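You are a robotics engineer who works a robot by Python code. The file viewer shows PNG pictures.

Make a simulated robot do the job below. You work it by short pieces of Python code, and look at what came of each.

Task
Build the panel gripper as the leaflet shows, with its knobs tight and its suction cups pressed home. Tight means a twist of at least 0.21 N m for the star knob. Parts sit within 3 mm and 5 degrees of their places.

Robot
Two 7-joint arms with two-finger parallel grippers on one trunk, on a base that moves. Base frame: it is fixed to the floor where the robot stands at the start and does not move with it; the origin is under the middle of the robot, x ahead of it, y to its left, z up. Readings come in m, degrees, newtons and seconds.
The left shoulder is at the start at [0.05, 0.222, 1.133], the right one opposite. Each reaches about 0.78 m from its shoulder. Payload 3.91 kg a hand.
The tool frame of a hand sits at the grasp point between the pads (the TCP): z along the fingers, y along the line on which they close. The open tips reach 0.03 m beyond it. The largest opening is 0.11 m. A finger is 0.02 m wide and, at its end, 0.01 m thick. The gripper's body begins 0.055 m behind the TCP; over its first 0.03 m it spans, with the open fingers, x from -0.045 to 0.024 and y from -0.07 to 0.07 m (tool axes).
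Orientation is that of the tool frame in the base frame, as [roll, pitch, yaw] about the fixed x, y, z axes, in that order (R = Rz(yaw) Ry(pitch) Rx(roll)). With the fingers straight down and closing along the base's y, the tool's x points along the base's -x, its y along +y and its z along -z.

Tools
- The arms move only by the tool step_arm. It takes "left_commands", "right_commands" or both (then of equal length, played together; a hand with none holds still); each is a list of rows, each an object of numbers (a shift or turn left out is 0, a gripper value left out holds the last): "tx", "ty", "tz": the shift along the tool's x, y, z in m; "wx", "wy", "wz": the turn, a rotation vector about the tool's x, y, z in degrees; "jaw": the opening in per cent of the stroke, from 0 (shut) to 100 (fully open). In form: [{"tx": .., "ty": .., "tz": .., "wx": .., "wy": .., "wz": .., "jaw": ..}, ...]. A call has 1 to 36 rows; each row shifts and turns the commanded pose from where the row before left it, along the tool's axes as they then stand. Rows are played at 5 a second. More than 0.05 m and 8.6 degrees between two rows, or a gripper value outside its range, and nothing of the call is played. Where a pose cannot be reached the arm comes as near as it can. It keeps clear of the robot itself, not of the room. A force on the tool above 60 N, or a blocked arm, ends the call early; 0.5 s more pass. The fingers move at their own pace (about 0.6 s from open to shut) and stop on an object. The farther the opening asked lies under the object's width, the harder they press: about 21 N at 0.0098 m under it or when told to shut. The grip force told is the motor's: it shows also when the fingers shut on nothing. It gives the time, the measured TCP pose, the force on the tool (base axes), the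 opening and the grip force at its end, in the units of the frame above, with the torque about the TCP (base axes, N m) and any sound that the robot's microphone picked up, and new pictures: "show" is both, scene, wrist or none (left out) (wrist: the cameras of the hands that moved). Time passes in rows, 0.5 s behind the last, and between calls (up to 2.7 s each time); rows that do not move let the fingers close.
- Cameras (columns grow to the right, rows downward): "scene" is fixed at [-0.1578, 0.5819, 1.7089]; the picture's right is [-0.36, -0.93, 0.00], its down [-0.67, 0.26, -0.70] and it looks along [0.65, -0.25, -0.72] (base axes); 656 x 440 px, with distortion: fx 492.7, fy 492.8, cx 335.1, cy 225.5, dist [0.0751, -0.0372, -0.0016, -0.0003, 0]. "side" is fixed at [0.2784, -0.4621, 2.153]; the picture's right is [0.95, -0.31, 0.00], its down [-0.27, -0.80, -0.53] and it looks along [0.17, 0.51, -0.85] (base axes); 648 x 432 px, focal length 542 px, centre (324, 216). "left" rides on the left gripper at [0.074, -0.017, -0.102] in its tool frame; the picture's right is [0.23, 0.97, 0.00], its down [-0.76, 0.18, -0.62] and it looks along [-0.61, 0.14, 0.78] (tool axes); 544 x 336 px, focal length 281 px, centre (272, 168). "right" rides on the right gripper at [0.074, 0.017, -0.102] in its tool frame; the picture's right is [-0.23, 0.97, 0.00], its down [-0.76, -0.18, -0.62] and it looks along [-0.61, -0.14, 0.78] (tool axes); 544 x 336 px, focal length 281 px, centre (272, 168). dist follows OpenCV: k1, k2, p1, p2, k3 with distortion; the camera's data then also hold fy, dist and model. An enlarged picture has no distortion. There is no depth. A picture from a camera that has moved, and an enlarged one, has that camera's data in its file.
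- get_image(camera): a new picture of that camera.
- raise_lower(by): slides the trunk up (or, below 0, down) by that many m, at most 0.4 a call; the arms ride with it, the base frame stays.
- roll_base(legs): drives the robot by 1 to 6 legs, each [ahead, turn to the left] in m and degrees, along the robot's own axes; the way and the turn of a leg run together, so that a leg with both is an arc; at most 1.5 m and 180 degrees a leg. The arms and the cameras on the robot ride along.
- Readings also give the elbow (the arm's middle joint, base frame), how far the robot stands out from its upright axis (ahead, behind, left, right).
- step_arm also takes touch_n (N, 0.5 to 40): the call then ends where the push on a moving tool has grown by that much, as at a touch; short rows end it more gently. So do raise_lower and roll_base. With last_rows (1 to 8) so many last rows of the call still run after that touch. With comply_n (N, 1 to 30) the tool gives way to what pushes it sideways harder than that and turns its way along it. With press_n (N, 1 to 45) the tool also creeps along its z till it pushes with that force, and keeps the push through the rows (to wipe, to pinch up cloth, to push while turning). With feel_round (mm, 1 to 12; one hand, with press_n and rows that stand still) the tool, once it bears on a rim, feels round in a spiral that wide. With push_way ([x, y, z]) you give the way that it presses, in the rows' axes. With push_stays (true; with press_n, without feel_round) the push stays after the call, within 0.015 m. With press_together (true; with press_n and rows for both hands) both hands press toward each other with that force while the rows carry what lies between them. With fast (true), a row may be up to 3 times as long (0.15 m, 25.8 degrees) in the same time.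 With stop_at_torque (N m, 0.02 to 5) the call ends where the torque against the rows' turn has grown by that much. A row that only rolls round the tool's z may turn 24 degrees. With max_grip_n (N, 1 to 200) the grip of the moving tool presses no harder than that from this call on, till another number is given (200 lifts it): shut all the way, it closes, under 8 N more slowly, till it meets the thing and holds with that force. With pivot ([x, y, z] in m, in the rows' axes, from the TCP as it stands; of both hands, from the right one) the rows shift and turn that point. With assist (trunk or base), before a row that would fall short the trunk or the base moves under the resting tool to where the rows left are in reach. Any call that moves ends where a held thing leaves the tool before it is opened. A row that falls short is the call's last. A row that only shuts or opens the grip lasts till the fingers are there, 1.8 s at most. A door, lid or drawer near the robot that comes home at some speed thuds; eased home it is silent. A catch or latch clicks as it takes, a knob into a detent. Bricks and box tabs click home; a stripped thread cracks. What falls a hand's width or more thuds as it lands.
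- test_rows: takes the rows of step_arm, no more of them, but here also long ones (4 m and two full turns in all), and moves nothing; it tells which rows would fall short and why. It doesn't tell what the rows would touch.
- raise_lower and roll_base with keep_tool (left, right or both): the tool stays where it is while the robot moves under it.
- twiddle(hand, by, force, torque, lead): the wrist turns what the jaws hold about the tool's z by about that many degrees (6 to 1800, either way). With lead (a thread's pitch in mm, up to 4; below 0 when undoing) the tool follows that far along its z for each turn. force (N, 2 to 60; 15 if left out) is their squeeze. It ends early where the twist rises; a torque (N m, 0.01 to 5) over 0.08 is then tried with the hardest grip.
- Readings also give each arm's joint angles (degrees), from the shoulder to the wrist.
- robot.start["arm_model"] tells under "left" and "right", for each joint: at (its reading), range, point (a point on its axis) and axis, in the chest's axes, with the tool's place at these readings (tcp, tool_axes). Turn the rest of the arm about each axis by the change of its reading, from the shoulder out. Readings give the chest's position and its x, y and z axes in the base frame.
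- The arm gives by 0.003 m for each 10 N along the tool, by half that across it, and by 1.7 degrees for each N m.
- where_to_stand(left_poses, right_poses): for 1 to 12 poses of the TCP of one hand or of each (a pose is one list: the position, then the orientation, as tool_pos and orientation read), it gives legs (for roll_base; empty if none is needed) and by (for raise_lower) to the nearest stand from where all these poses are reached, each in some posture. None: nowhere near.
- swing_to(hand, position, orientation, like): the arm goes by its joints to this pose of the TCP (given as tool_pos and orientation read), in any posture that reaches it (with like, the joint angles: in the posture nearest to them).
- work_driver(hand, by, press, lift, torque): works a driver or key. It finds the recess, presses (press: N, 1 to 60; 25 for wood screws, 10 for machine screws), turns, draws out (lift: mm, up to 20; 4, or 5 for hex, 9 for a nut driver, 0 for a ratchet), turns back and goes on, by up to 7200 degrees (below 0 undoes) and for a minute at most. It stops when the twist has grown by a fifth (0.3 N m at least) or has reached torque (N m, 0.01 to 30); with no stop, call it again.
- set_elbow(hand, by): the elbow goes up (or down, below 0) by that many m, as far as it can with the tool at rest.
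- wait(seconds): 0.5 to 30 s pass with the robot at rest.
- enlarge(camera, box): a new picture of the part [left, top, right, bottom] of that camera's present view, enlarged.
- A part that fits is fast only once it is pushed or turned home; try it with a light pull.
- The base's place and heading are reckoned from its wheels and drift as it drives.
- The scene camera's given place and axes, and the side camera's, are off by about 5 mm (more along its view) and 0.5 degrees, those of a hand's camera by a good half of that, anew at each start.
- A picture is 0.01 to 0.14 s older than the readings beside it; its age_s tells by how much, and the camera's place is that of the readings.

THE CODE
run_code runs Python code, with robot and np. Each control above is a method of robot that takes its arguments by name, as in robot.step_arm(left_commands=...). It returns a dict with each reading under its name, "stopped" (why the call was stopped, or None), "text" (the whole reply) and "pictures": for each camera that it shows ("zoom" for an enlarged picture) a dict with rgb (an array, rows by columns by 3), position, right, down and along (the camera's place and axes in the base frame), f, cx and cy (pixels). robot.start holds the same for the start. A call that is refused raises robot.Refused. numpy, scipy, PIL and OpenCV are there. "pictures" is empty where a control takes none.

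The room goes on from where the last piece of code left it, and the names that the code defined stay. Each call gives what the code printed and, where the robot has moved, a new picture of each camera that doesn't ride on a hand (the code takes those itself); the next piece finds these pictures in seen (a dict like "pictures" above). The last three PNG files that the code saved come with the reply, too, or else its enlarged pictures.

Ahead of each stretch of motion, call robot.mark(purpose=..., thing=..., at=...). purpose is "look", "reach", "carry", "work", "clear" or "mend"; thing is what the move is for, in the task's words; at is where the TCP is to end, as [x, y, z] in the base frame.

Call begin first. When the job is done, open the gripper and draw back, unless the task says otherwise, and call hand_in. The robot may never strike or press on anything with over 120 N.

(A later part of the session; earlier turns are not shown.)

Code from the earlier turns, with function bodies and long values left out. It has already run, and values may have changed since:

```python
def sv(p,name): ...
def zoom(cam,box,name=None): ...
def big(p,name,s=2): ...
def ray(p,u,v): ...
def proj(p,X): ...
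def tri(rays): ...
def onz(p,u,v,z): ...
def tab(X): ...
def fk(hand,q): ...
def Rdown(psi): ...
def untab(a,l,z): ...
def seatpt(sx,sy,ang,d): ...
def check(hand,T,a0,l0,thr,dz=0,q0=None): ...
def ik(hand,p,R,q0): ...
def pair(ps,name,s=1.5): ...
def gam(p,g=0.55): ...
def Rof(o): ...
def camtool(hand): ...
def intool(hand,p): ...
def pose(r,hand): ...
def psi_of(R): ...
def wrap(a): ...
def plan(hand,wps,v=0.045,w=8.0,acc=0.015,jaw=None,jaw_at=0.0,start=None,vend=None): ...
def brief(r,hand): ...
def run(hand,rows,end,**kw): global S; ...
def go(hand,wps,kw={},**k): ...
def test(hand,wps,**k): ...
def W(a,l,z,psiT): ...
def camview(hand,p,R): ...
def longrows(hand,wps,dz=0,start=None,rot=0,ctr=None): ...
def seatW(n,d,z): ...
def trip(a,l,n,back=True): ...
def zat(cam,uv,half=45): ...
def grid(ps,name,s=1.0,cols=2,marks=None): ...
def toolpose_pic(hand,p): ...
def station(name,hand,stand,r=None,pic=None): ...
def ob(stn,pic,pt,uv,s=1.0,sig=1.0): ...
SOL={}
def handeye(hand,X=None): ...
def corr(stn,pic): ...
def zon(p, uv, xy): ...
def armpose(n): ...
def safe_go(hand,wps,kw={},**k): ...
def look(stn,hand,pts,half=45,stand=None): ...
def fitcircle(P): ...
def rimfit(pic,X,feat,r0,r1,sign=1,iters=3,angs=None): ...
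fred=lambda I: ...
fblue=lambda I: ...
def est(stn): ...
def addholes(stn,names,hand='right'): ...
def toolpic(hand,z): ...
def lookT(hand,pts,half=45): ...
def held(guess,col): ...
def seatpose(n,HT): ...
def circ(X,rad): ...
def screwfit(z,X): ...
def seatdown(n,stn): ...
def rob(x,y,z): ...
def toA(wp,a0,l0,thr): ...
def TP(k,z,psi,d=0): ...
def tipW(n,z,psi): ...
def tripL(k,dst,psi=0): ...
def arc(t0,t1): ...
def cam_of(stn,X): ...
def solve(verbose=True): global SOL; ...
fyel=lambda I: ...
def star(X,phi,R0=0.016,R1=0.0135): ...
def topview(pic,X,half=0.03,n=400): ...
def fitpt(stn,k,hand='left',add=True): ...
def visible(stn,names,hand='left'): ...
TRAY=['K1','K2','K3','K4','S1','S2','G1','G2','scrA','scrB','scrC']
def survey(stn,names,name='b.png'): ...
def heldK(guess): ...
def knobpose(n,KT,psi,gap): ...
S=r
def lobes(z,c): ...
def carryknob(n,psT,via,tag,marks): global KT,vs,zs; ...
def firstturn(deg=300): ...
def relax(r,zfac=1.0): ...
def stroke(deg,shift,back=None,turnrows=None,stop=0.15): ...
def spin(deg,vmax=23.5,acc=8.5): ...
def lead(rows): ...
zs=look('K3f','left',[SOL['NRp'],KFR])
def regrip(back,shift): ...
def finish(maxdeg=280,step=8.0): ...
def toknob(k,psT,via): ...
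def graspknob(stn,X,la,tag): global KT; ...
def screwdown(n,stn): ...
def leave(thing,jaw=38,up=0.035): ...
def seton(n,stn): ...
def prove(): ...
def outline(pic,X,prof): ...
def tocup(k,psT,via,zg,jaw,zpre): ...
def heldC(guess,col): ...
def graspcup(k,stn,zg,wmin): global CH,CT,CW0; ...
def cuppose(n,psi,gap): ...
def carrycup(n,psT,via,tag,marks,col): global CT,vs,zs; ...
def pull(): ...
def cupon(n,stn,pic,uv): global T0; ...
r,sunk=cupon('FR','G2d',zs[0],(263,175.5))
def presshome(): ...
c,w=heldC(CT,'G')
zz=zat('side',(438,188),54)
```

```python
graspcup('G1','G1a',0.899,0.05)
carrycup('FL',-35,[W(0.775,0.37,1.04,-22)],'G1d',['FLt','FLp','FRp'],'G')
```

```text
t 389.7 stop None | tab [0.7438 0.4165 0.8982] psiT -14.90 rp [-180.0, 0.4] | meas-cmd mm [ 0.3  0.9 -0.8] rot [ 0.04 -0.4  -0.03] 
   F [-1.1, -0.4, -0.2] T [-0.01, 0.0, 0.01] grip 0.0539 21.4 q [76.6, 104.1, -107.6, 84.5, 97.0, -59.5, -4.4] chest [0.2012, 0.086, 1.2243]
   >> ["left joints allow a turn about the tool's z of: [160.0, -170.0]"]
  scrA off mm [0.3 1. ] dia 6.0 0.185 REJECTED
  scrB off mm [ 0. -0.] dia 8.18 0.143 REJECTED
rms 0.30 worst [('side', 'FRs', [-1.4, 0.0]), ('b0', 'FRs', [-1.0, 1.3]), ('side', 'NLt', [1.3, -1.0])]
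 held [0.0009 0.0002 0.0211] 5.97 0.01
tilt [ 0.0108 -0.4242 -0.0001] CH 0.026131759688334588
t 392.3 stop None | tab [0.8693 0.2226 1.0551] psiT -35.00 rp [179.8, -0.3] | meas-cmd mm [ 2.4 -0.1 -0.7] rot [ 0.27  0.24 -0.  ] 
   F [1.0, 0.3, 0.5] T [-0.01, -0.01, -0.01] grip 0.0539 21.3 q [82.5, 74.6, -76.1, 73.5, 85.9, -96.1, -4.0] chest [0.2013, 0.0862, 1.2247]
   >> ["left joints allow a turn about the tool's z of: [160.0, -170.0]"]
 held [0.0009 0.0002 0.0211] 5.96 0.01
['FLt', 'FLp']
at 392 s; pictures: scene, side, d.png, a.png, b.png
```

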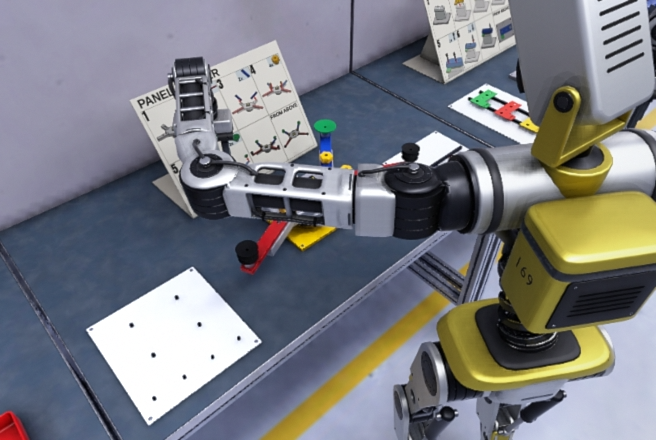

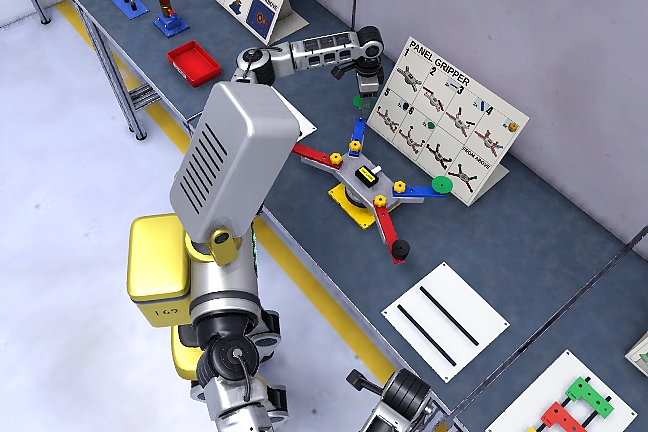

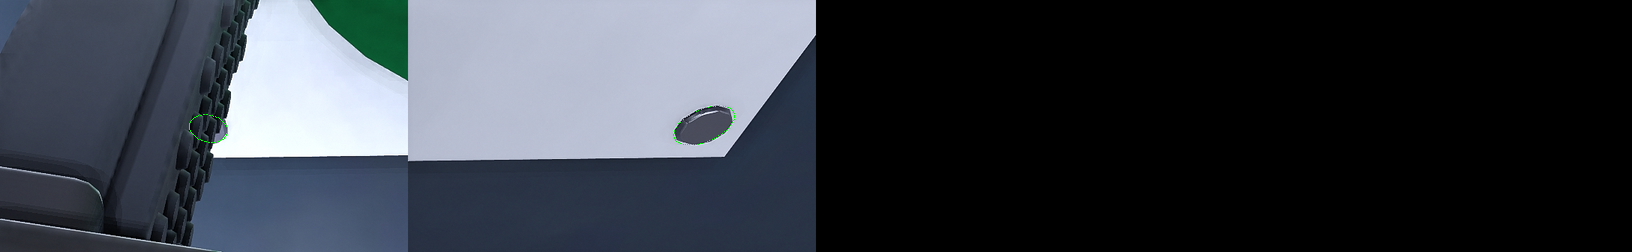

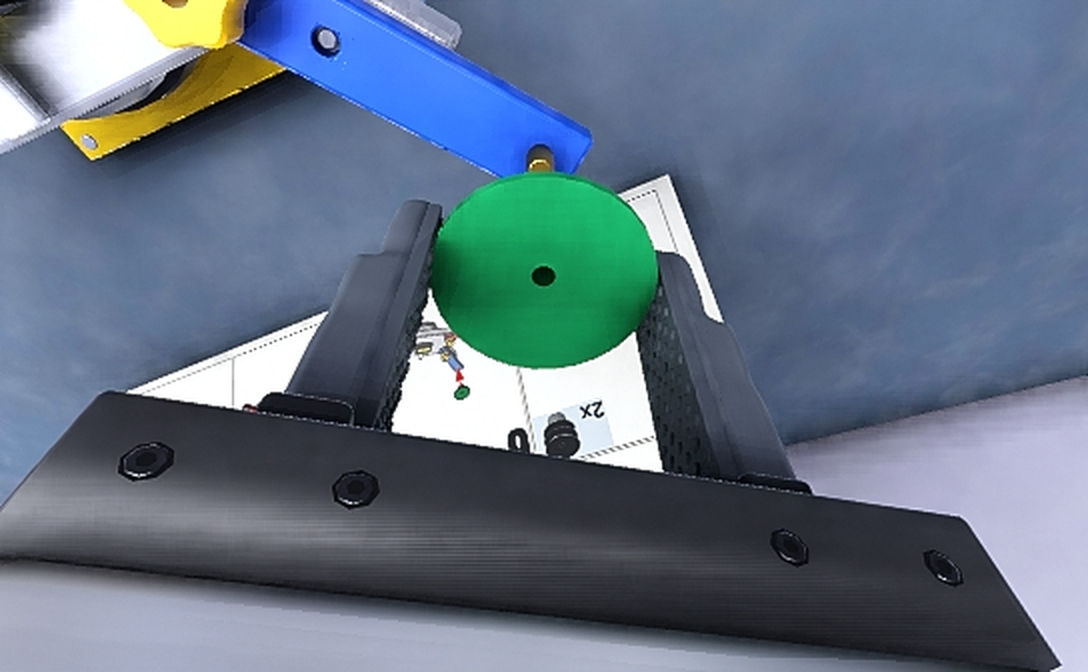

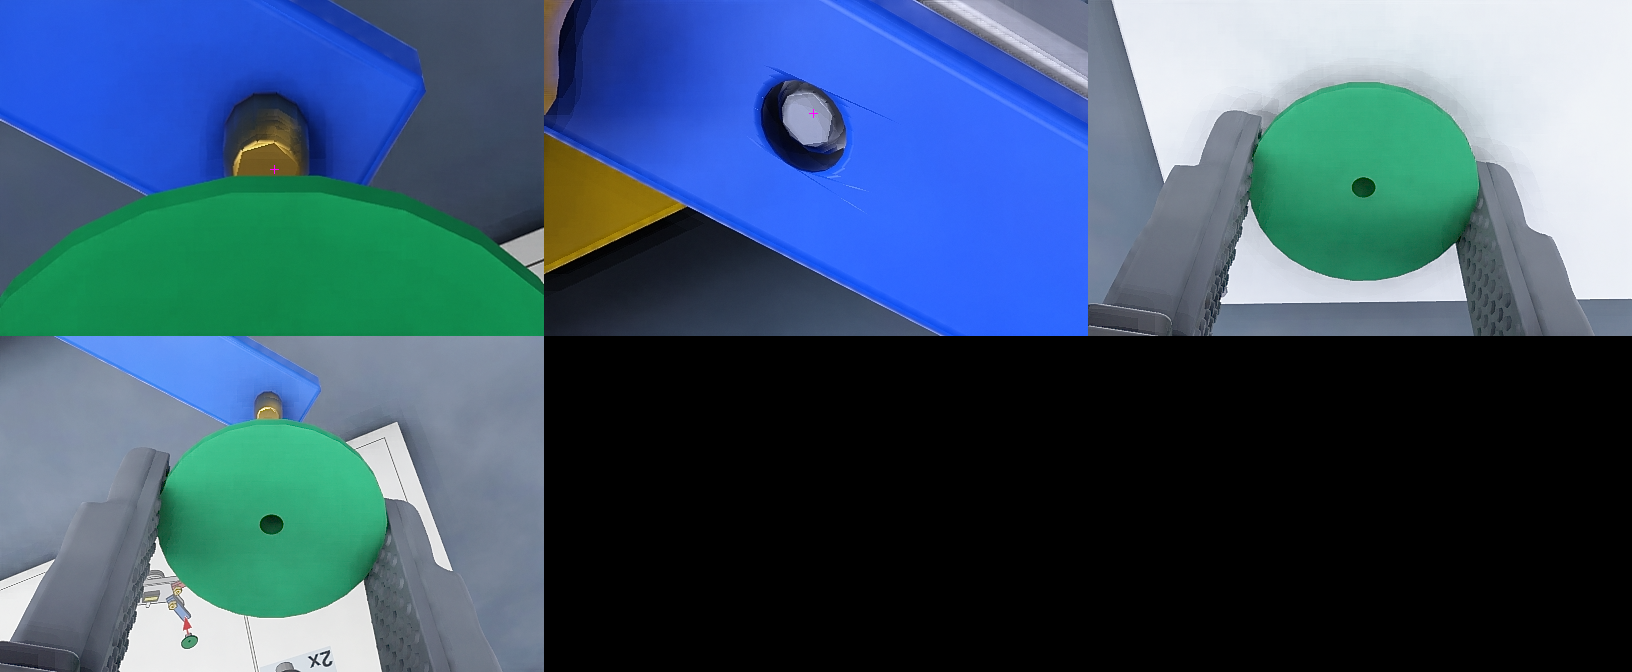

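```python
ob('G1d',zs[1],'FLp',(263,119),1,2.5)
r,sunk=cupon('FL','G1d',zs[0],(265,174.5))
print('sunk',sunk)
if sunk>8.5: presshome()
```

```text
rms 0.30 worst [('side', 'FRs', [-1.4, 0.0]), ('b0', 'FRs', [-1.0, 1.3]), ('side', 'NLt', [1.2, -1.0])]
pin moved mm [ 0.0998 -0.4886  0.0277]
corr [ -2.3312  -0.9671 -36.1717]
t 393.6 stop None | tab [0.8676 0.2236 1.022 ] psiT -34.90 rp [-179.7, 0.2] | meas-cmd mm [ 0.3  0.7 -0.8] rot [-0.34 -0.12  0.11] 
   F [0.0, 0.4, 0.0] T [0.01, -0.02, 0.01] grip 0.0539 20.9 q [78.0, 75.5, -76.9, 74.5, 87.1, -90.5, -3.8] chest [0.2013, 0.086, 1.2247]
   >> ["left joints allow a turn about the tool's z of: [160.0, -170.0]"]
t 395.2 stop None | tab [0.8667 0.2231 1.0076] psiT -34.90 rp [-179.7, 0.2] | meas-cmd mm [-0.3 -0.1 -0.2] rot [-0.34 -0.12  0.11] 
   F [0.0, 0.5, 2.5] T [0.06, -0.02, -0.01] grip 0.0539 20.6 q [76.3, 75.3, -77.3, 74.2, 87.2, -88.3, -3.9] chest [0.2011, 0.0859, 1.2248]
   >> ["left joints allow a turn about the tool's z of: [160.0, -170.0]"]
sunk 12.228186473134839
sunk 12.228186473134839
t 396.6 stop None | tab [0.8673 0.2217 1.0078] psiT -34.70 rp [179.7, 0.7] | meas-cmd mm [ 0.7 -1.2 -0. ] rot [ 0.13 -0.75  0.32] 
   F [0.4, 1.1, 15.0] T [0.24, 0.03, 0.0] grip 0.0539 21.0 q [75.8, 75.4, -77.3, 74.4, 86.8, -87.6, -3.7] chest [0.2002, 0.0845, 1.2248]
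   >> ["left joints allow a turn about the tool's z of: [160.0, -170.0]", 'heard: snap']
t 397.7 stop None | tab [0.8674 0.2217 1.0078] psiT -34.90 rp [179.8, 0.4] | meas-cmd mm [0.1 0.  0. ] rot [-0.03  0.32 -0.2 ] 
   F [1.3, -1.5, -4.8] T [0.22, -0.2, 0.0] grip 0.0539 20.6 q [75.9, 75.6, -77.1, 74.9, 86.7, -88.0, -3.4] chest [0.2019, 0.0851, 1.2241]
   >> ["left joints allow a turn about the tool's z of: [160.0, -170.0]"]
pull -4.8
at 398 s; pictures: scene, side
```

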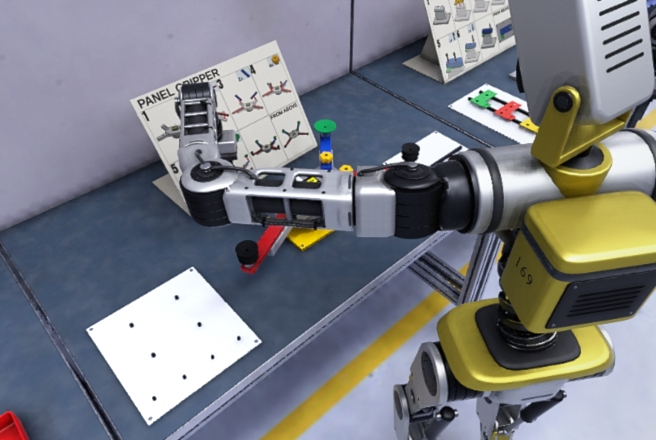

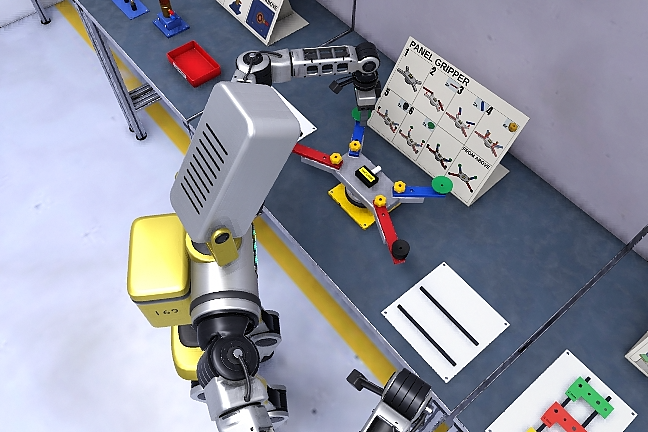

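```python
leave('suction cup',jaw=62,up=0.035)
w=[W(0.80,0.28,1.08,-30),W(0.62,0.42,1.12,-25)]
print(w[-1])
```

```text
t 399.6 stop None | tab [0.866  0.2246 1.0425] psiT -34.80 rp [-179.7, 0.4] | meas-cmd mm [-2.   2.3 -0.3] rot [-0.49  0.12  0.1 ] 
   F [1.0, 0.9, -0.9] T [-0.03, 0.03, 0.0] grip 0.0681 0.0 q [79.3, 75.8, -74.6, 75.0, 86.4, -93.9, -3.6] chest [0.2014, 0.0851, 1.2242]
   >> ["left joints allow a turn about the tool's z of: [160.0, -170.0]"]
(array([0.4251, 0.6165, 1.12  ]), -3.6999999999999993)
at 400 s; pictures: scene, side
```

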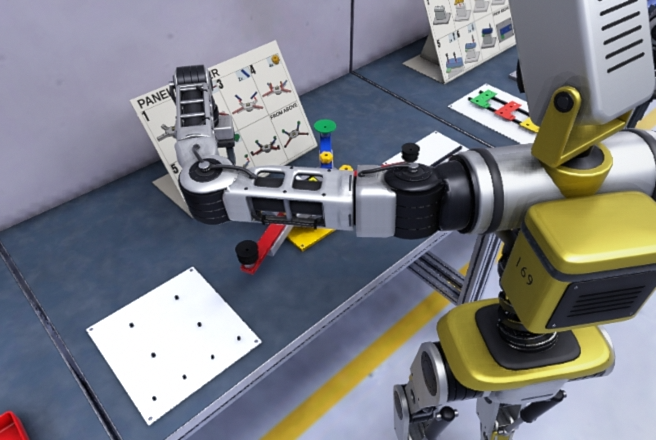

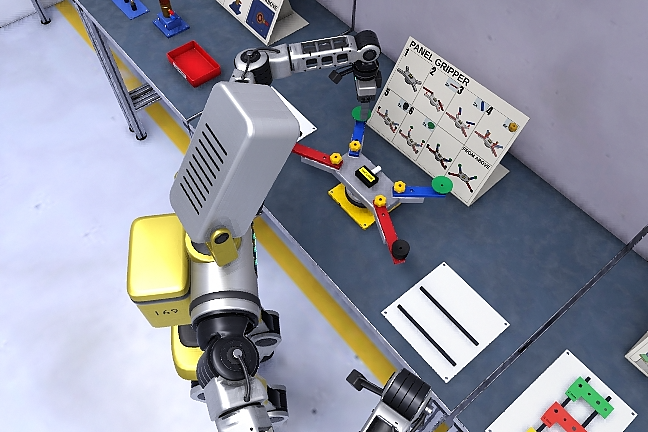

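```python
robot.mark(purpose='clear',thing='panel gripper',at=[float(x) for x in w[-1][0]])
safe_go('left',w,jaw=100)
z1=zoom('side',[285,90,475,275]); big(z1,'a.png')
z2=zoom('scene',[195,100,430,285]); big(z2,'b.png')
z3=zoom('side',[365,30,535,210]); big(z3,'c.png')
```

```text
t 402.0 stop None | tab [0.6187 0.4209 1.1199] psiT -25.20 rp [-179.9, 0.1] | meas-cmd mm [-1.6  0.4 -0.1] rot [-0.11 -0.09 -0.2 ] 
   F [0.4, 0.0, -0.3] T [0.03, 0.02, 0.04] grip 0.1102 0.0 q [83.9, 134.7, -72.2, 112.6, 99.3, -100.6, -13.3] chest [0.2019, 0.0851, 1.2275]
   >> ["left joints allow a turn about the tool's z of: [160.0, -190.0]"]
at 402 s; pictures: scene, side, a.png, b.png, c.png
```

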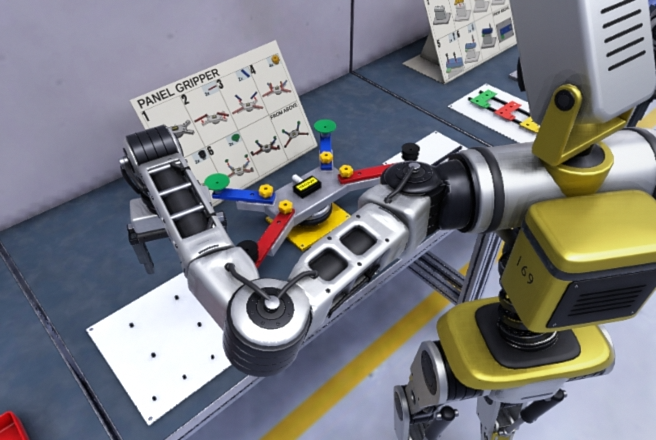

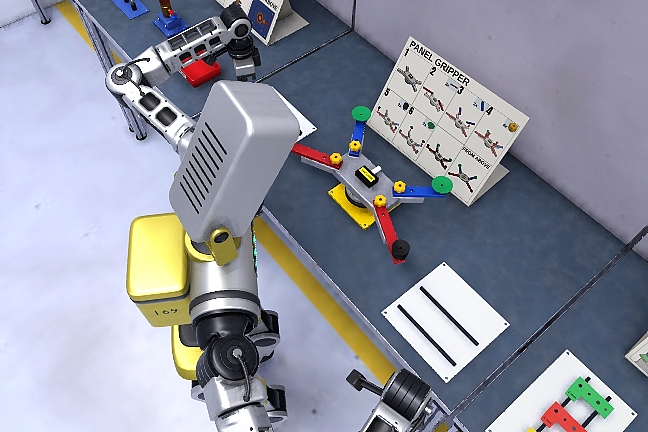

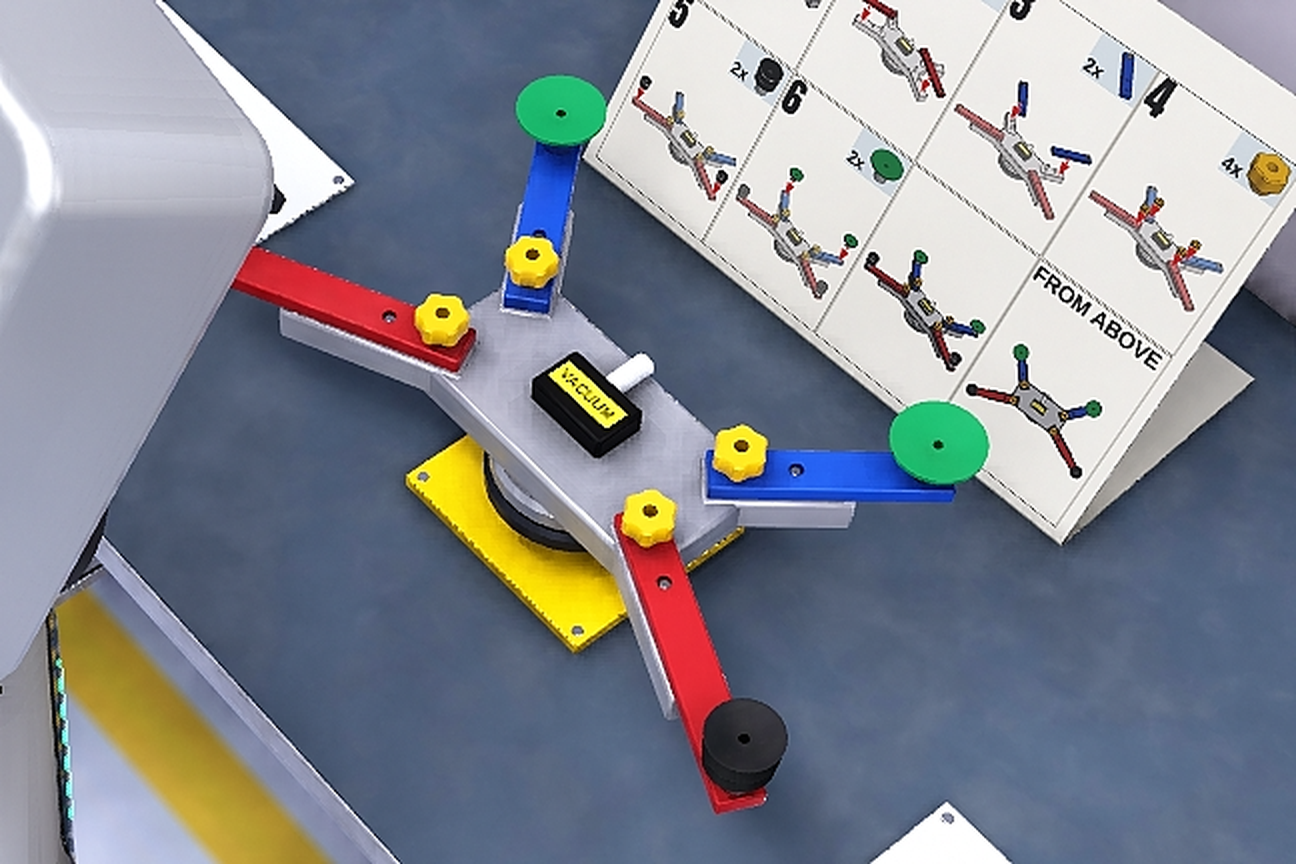

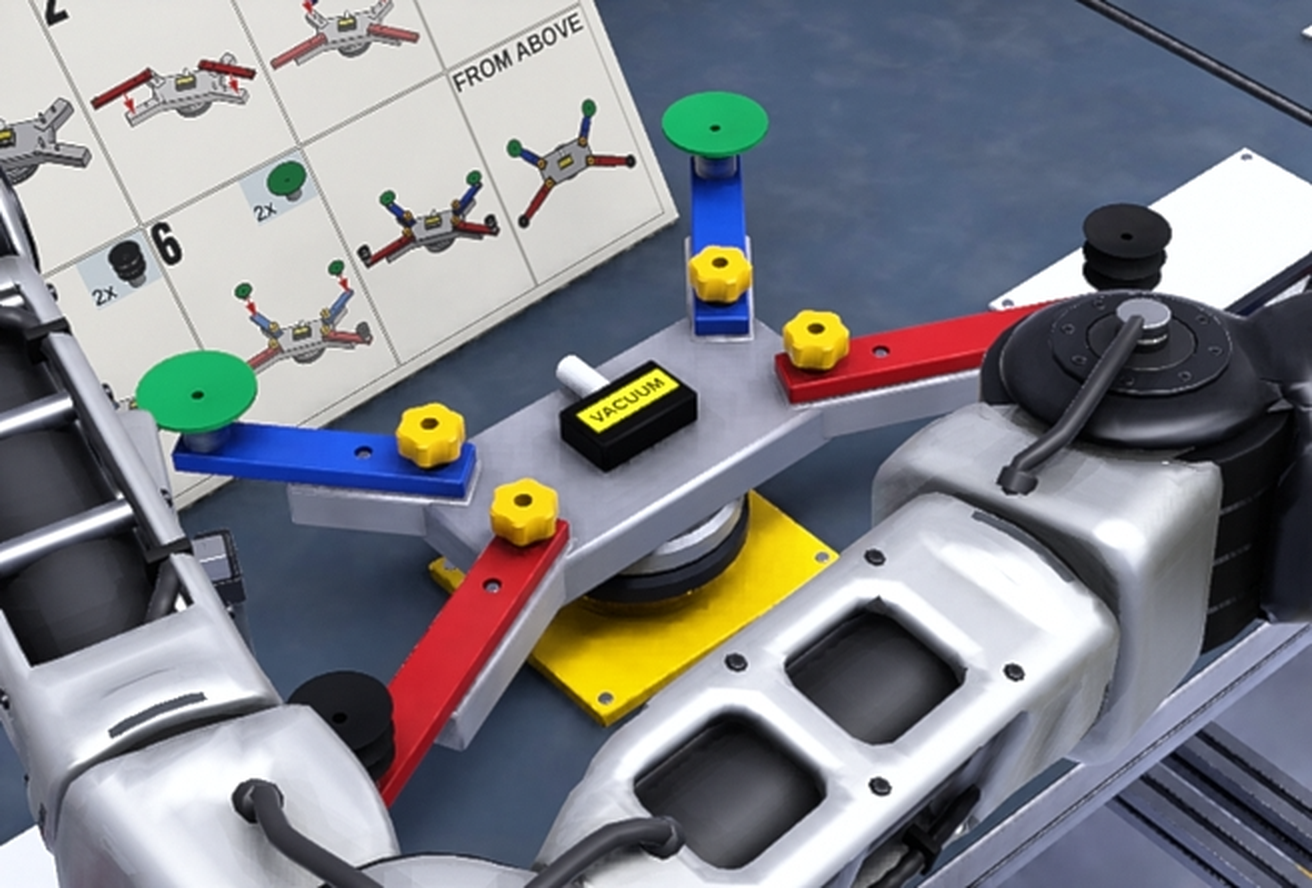

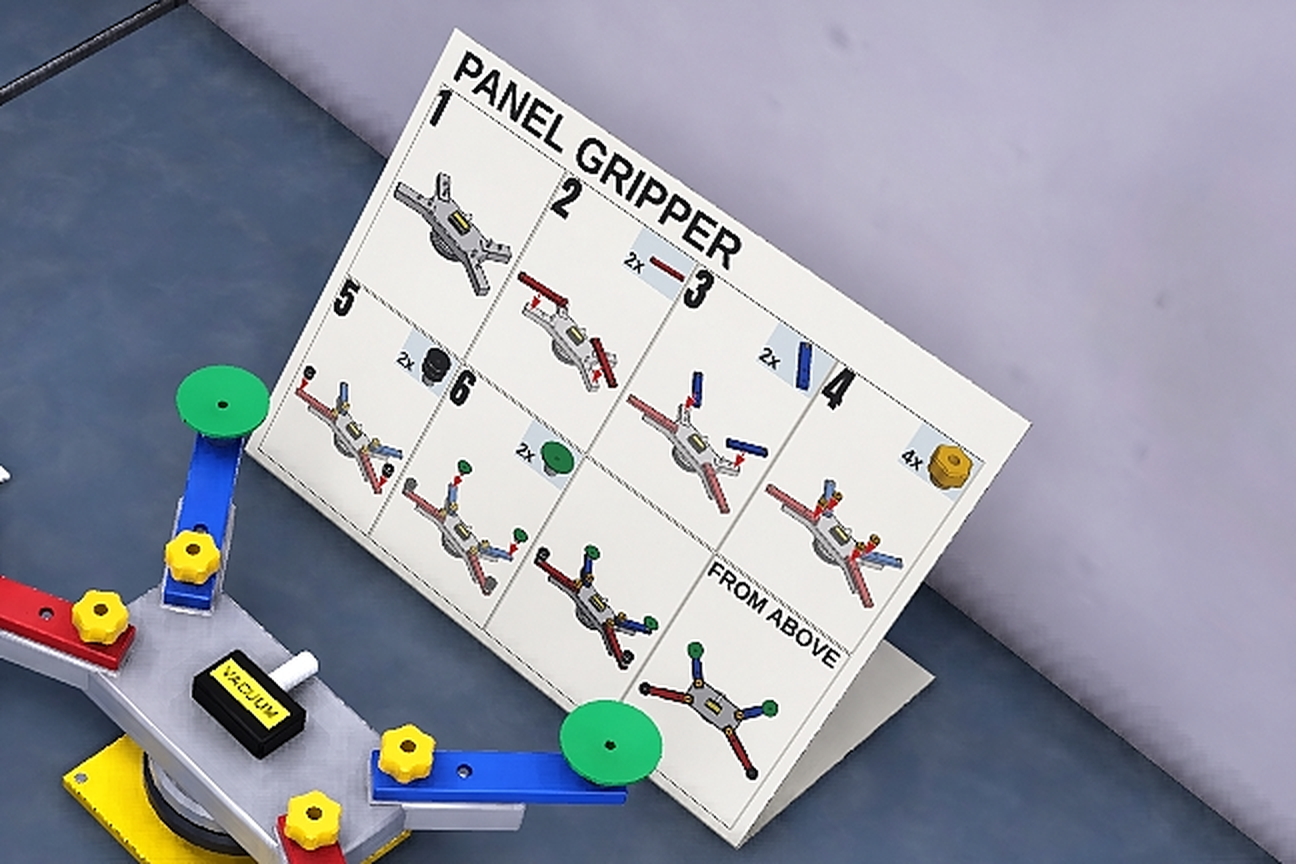

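Request:
hand_in()

```text
Handed in.
```

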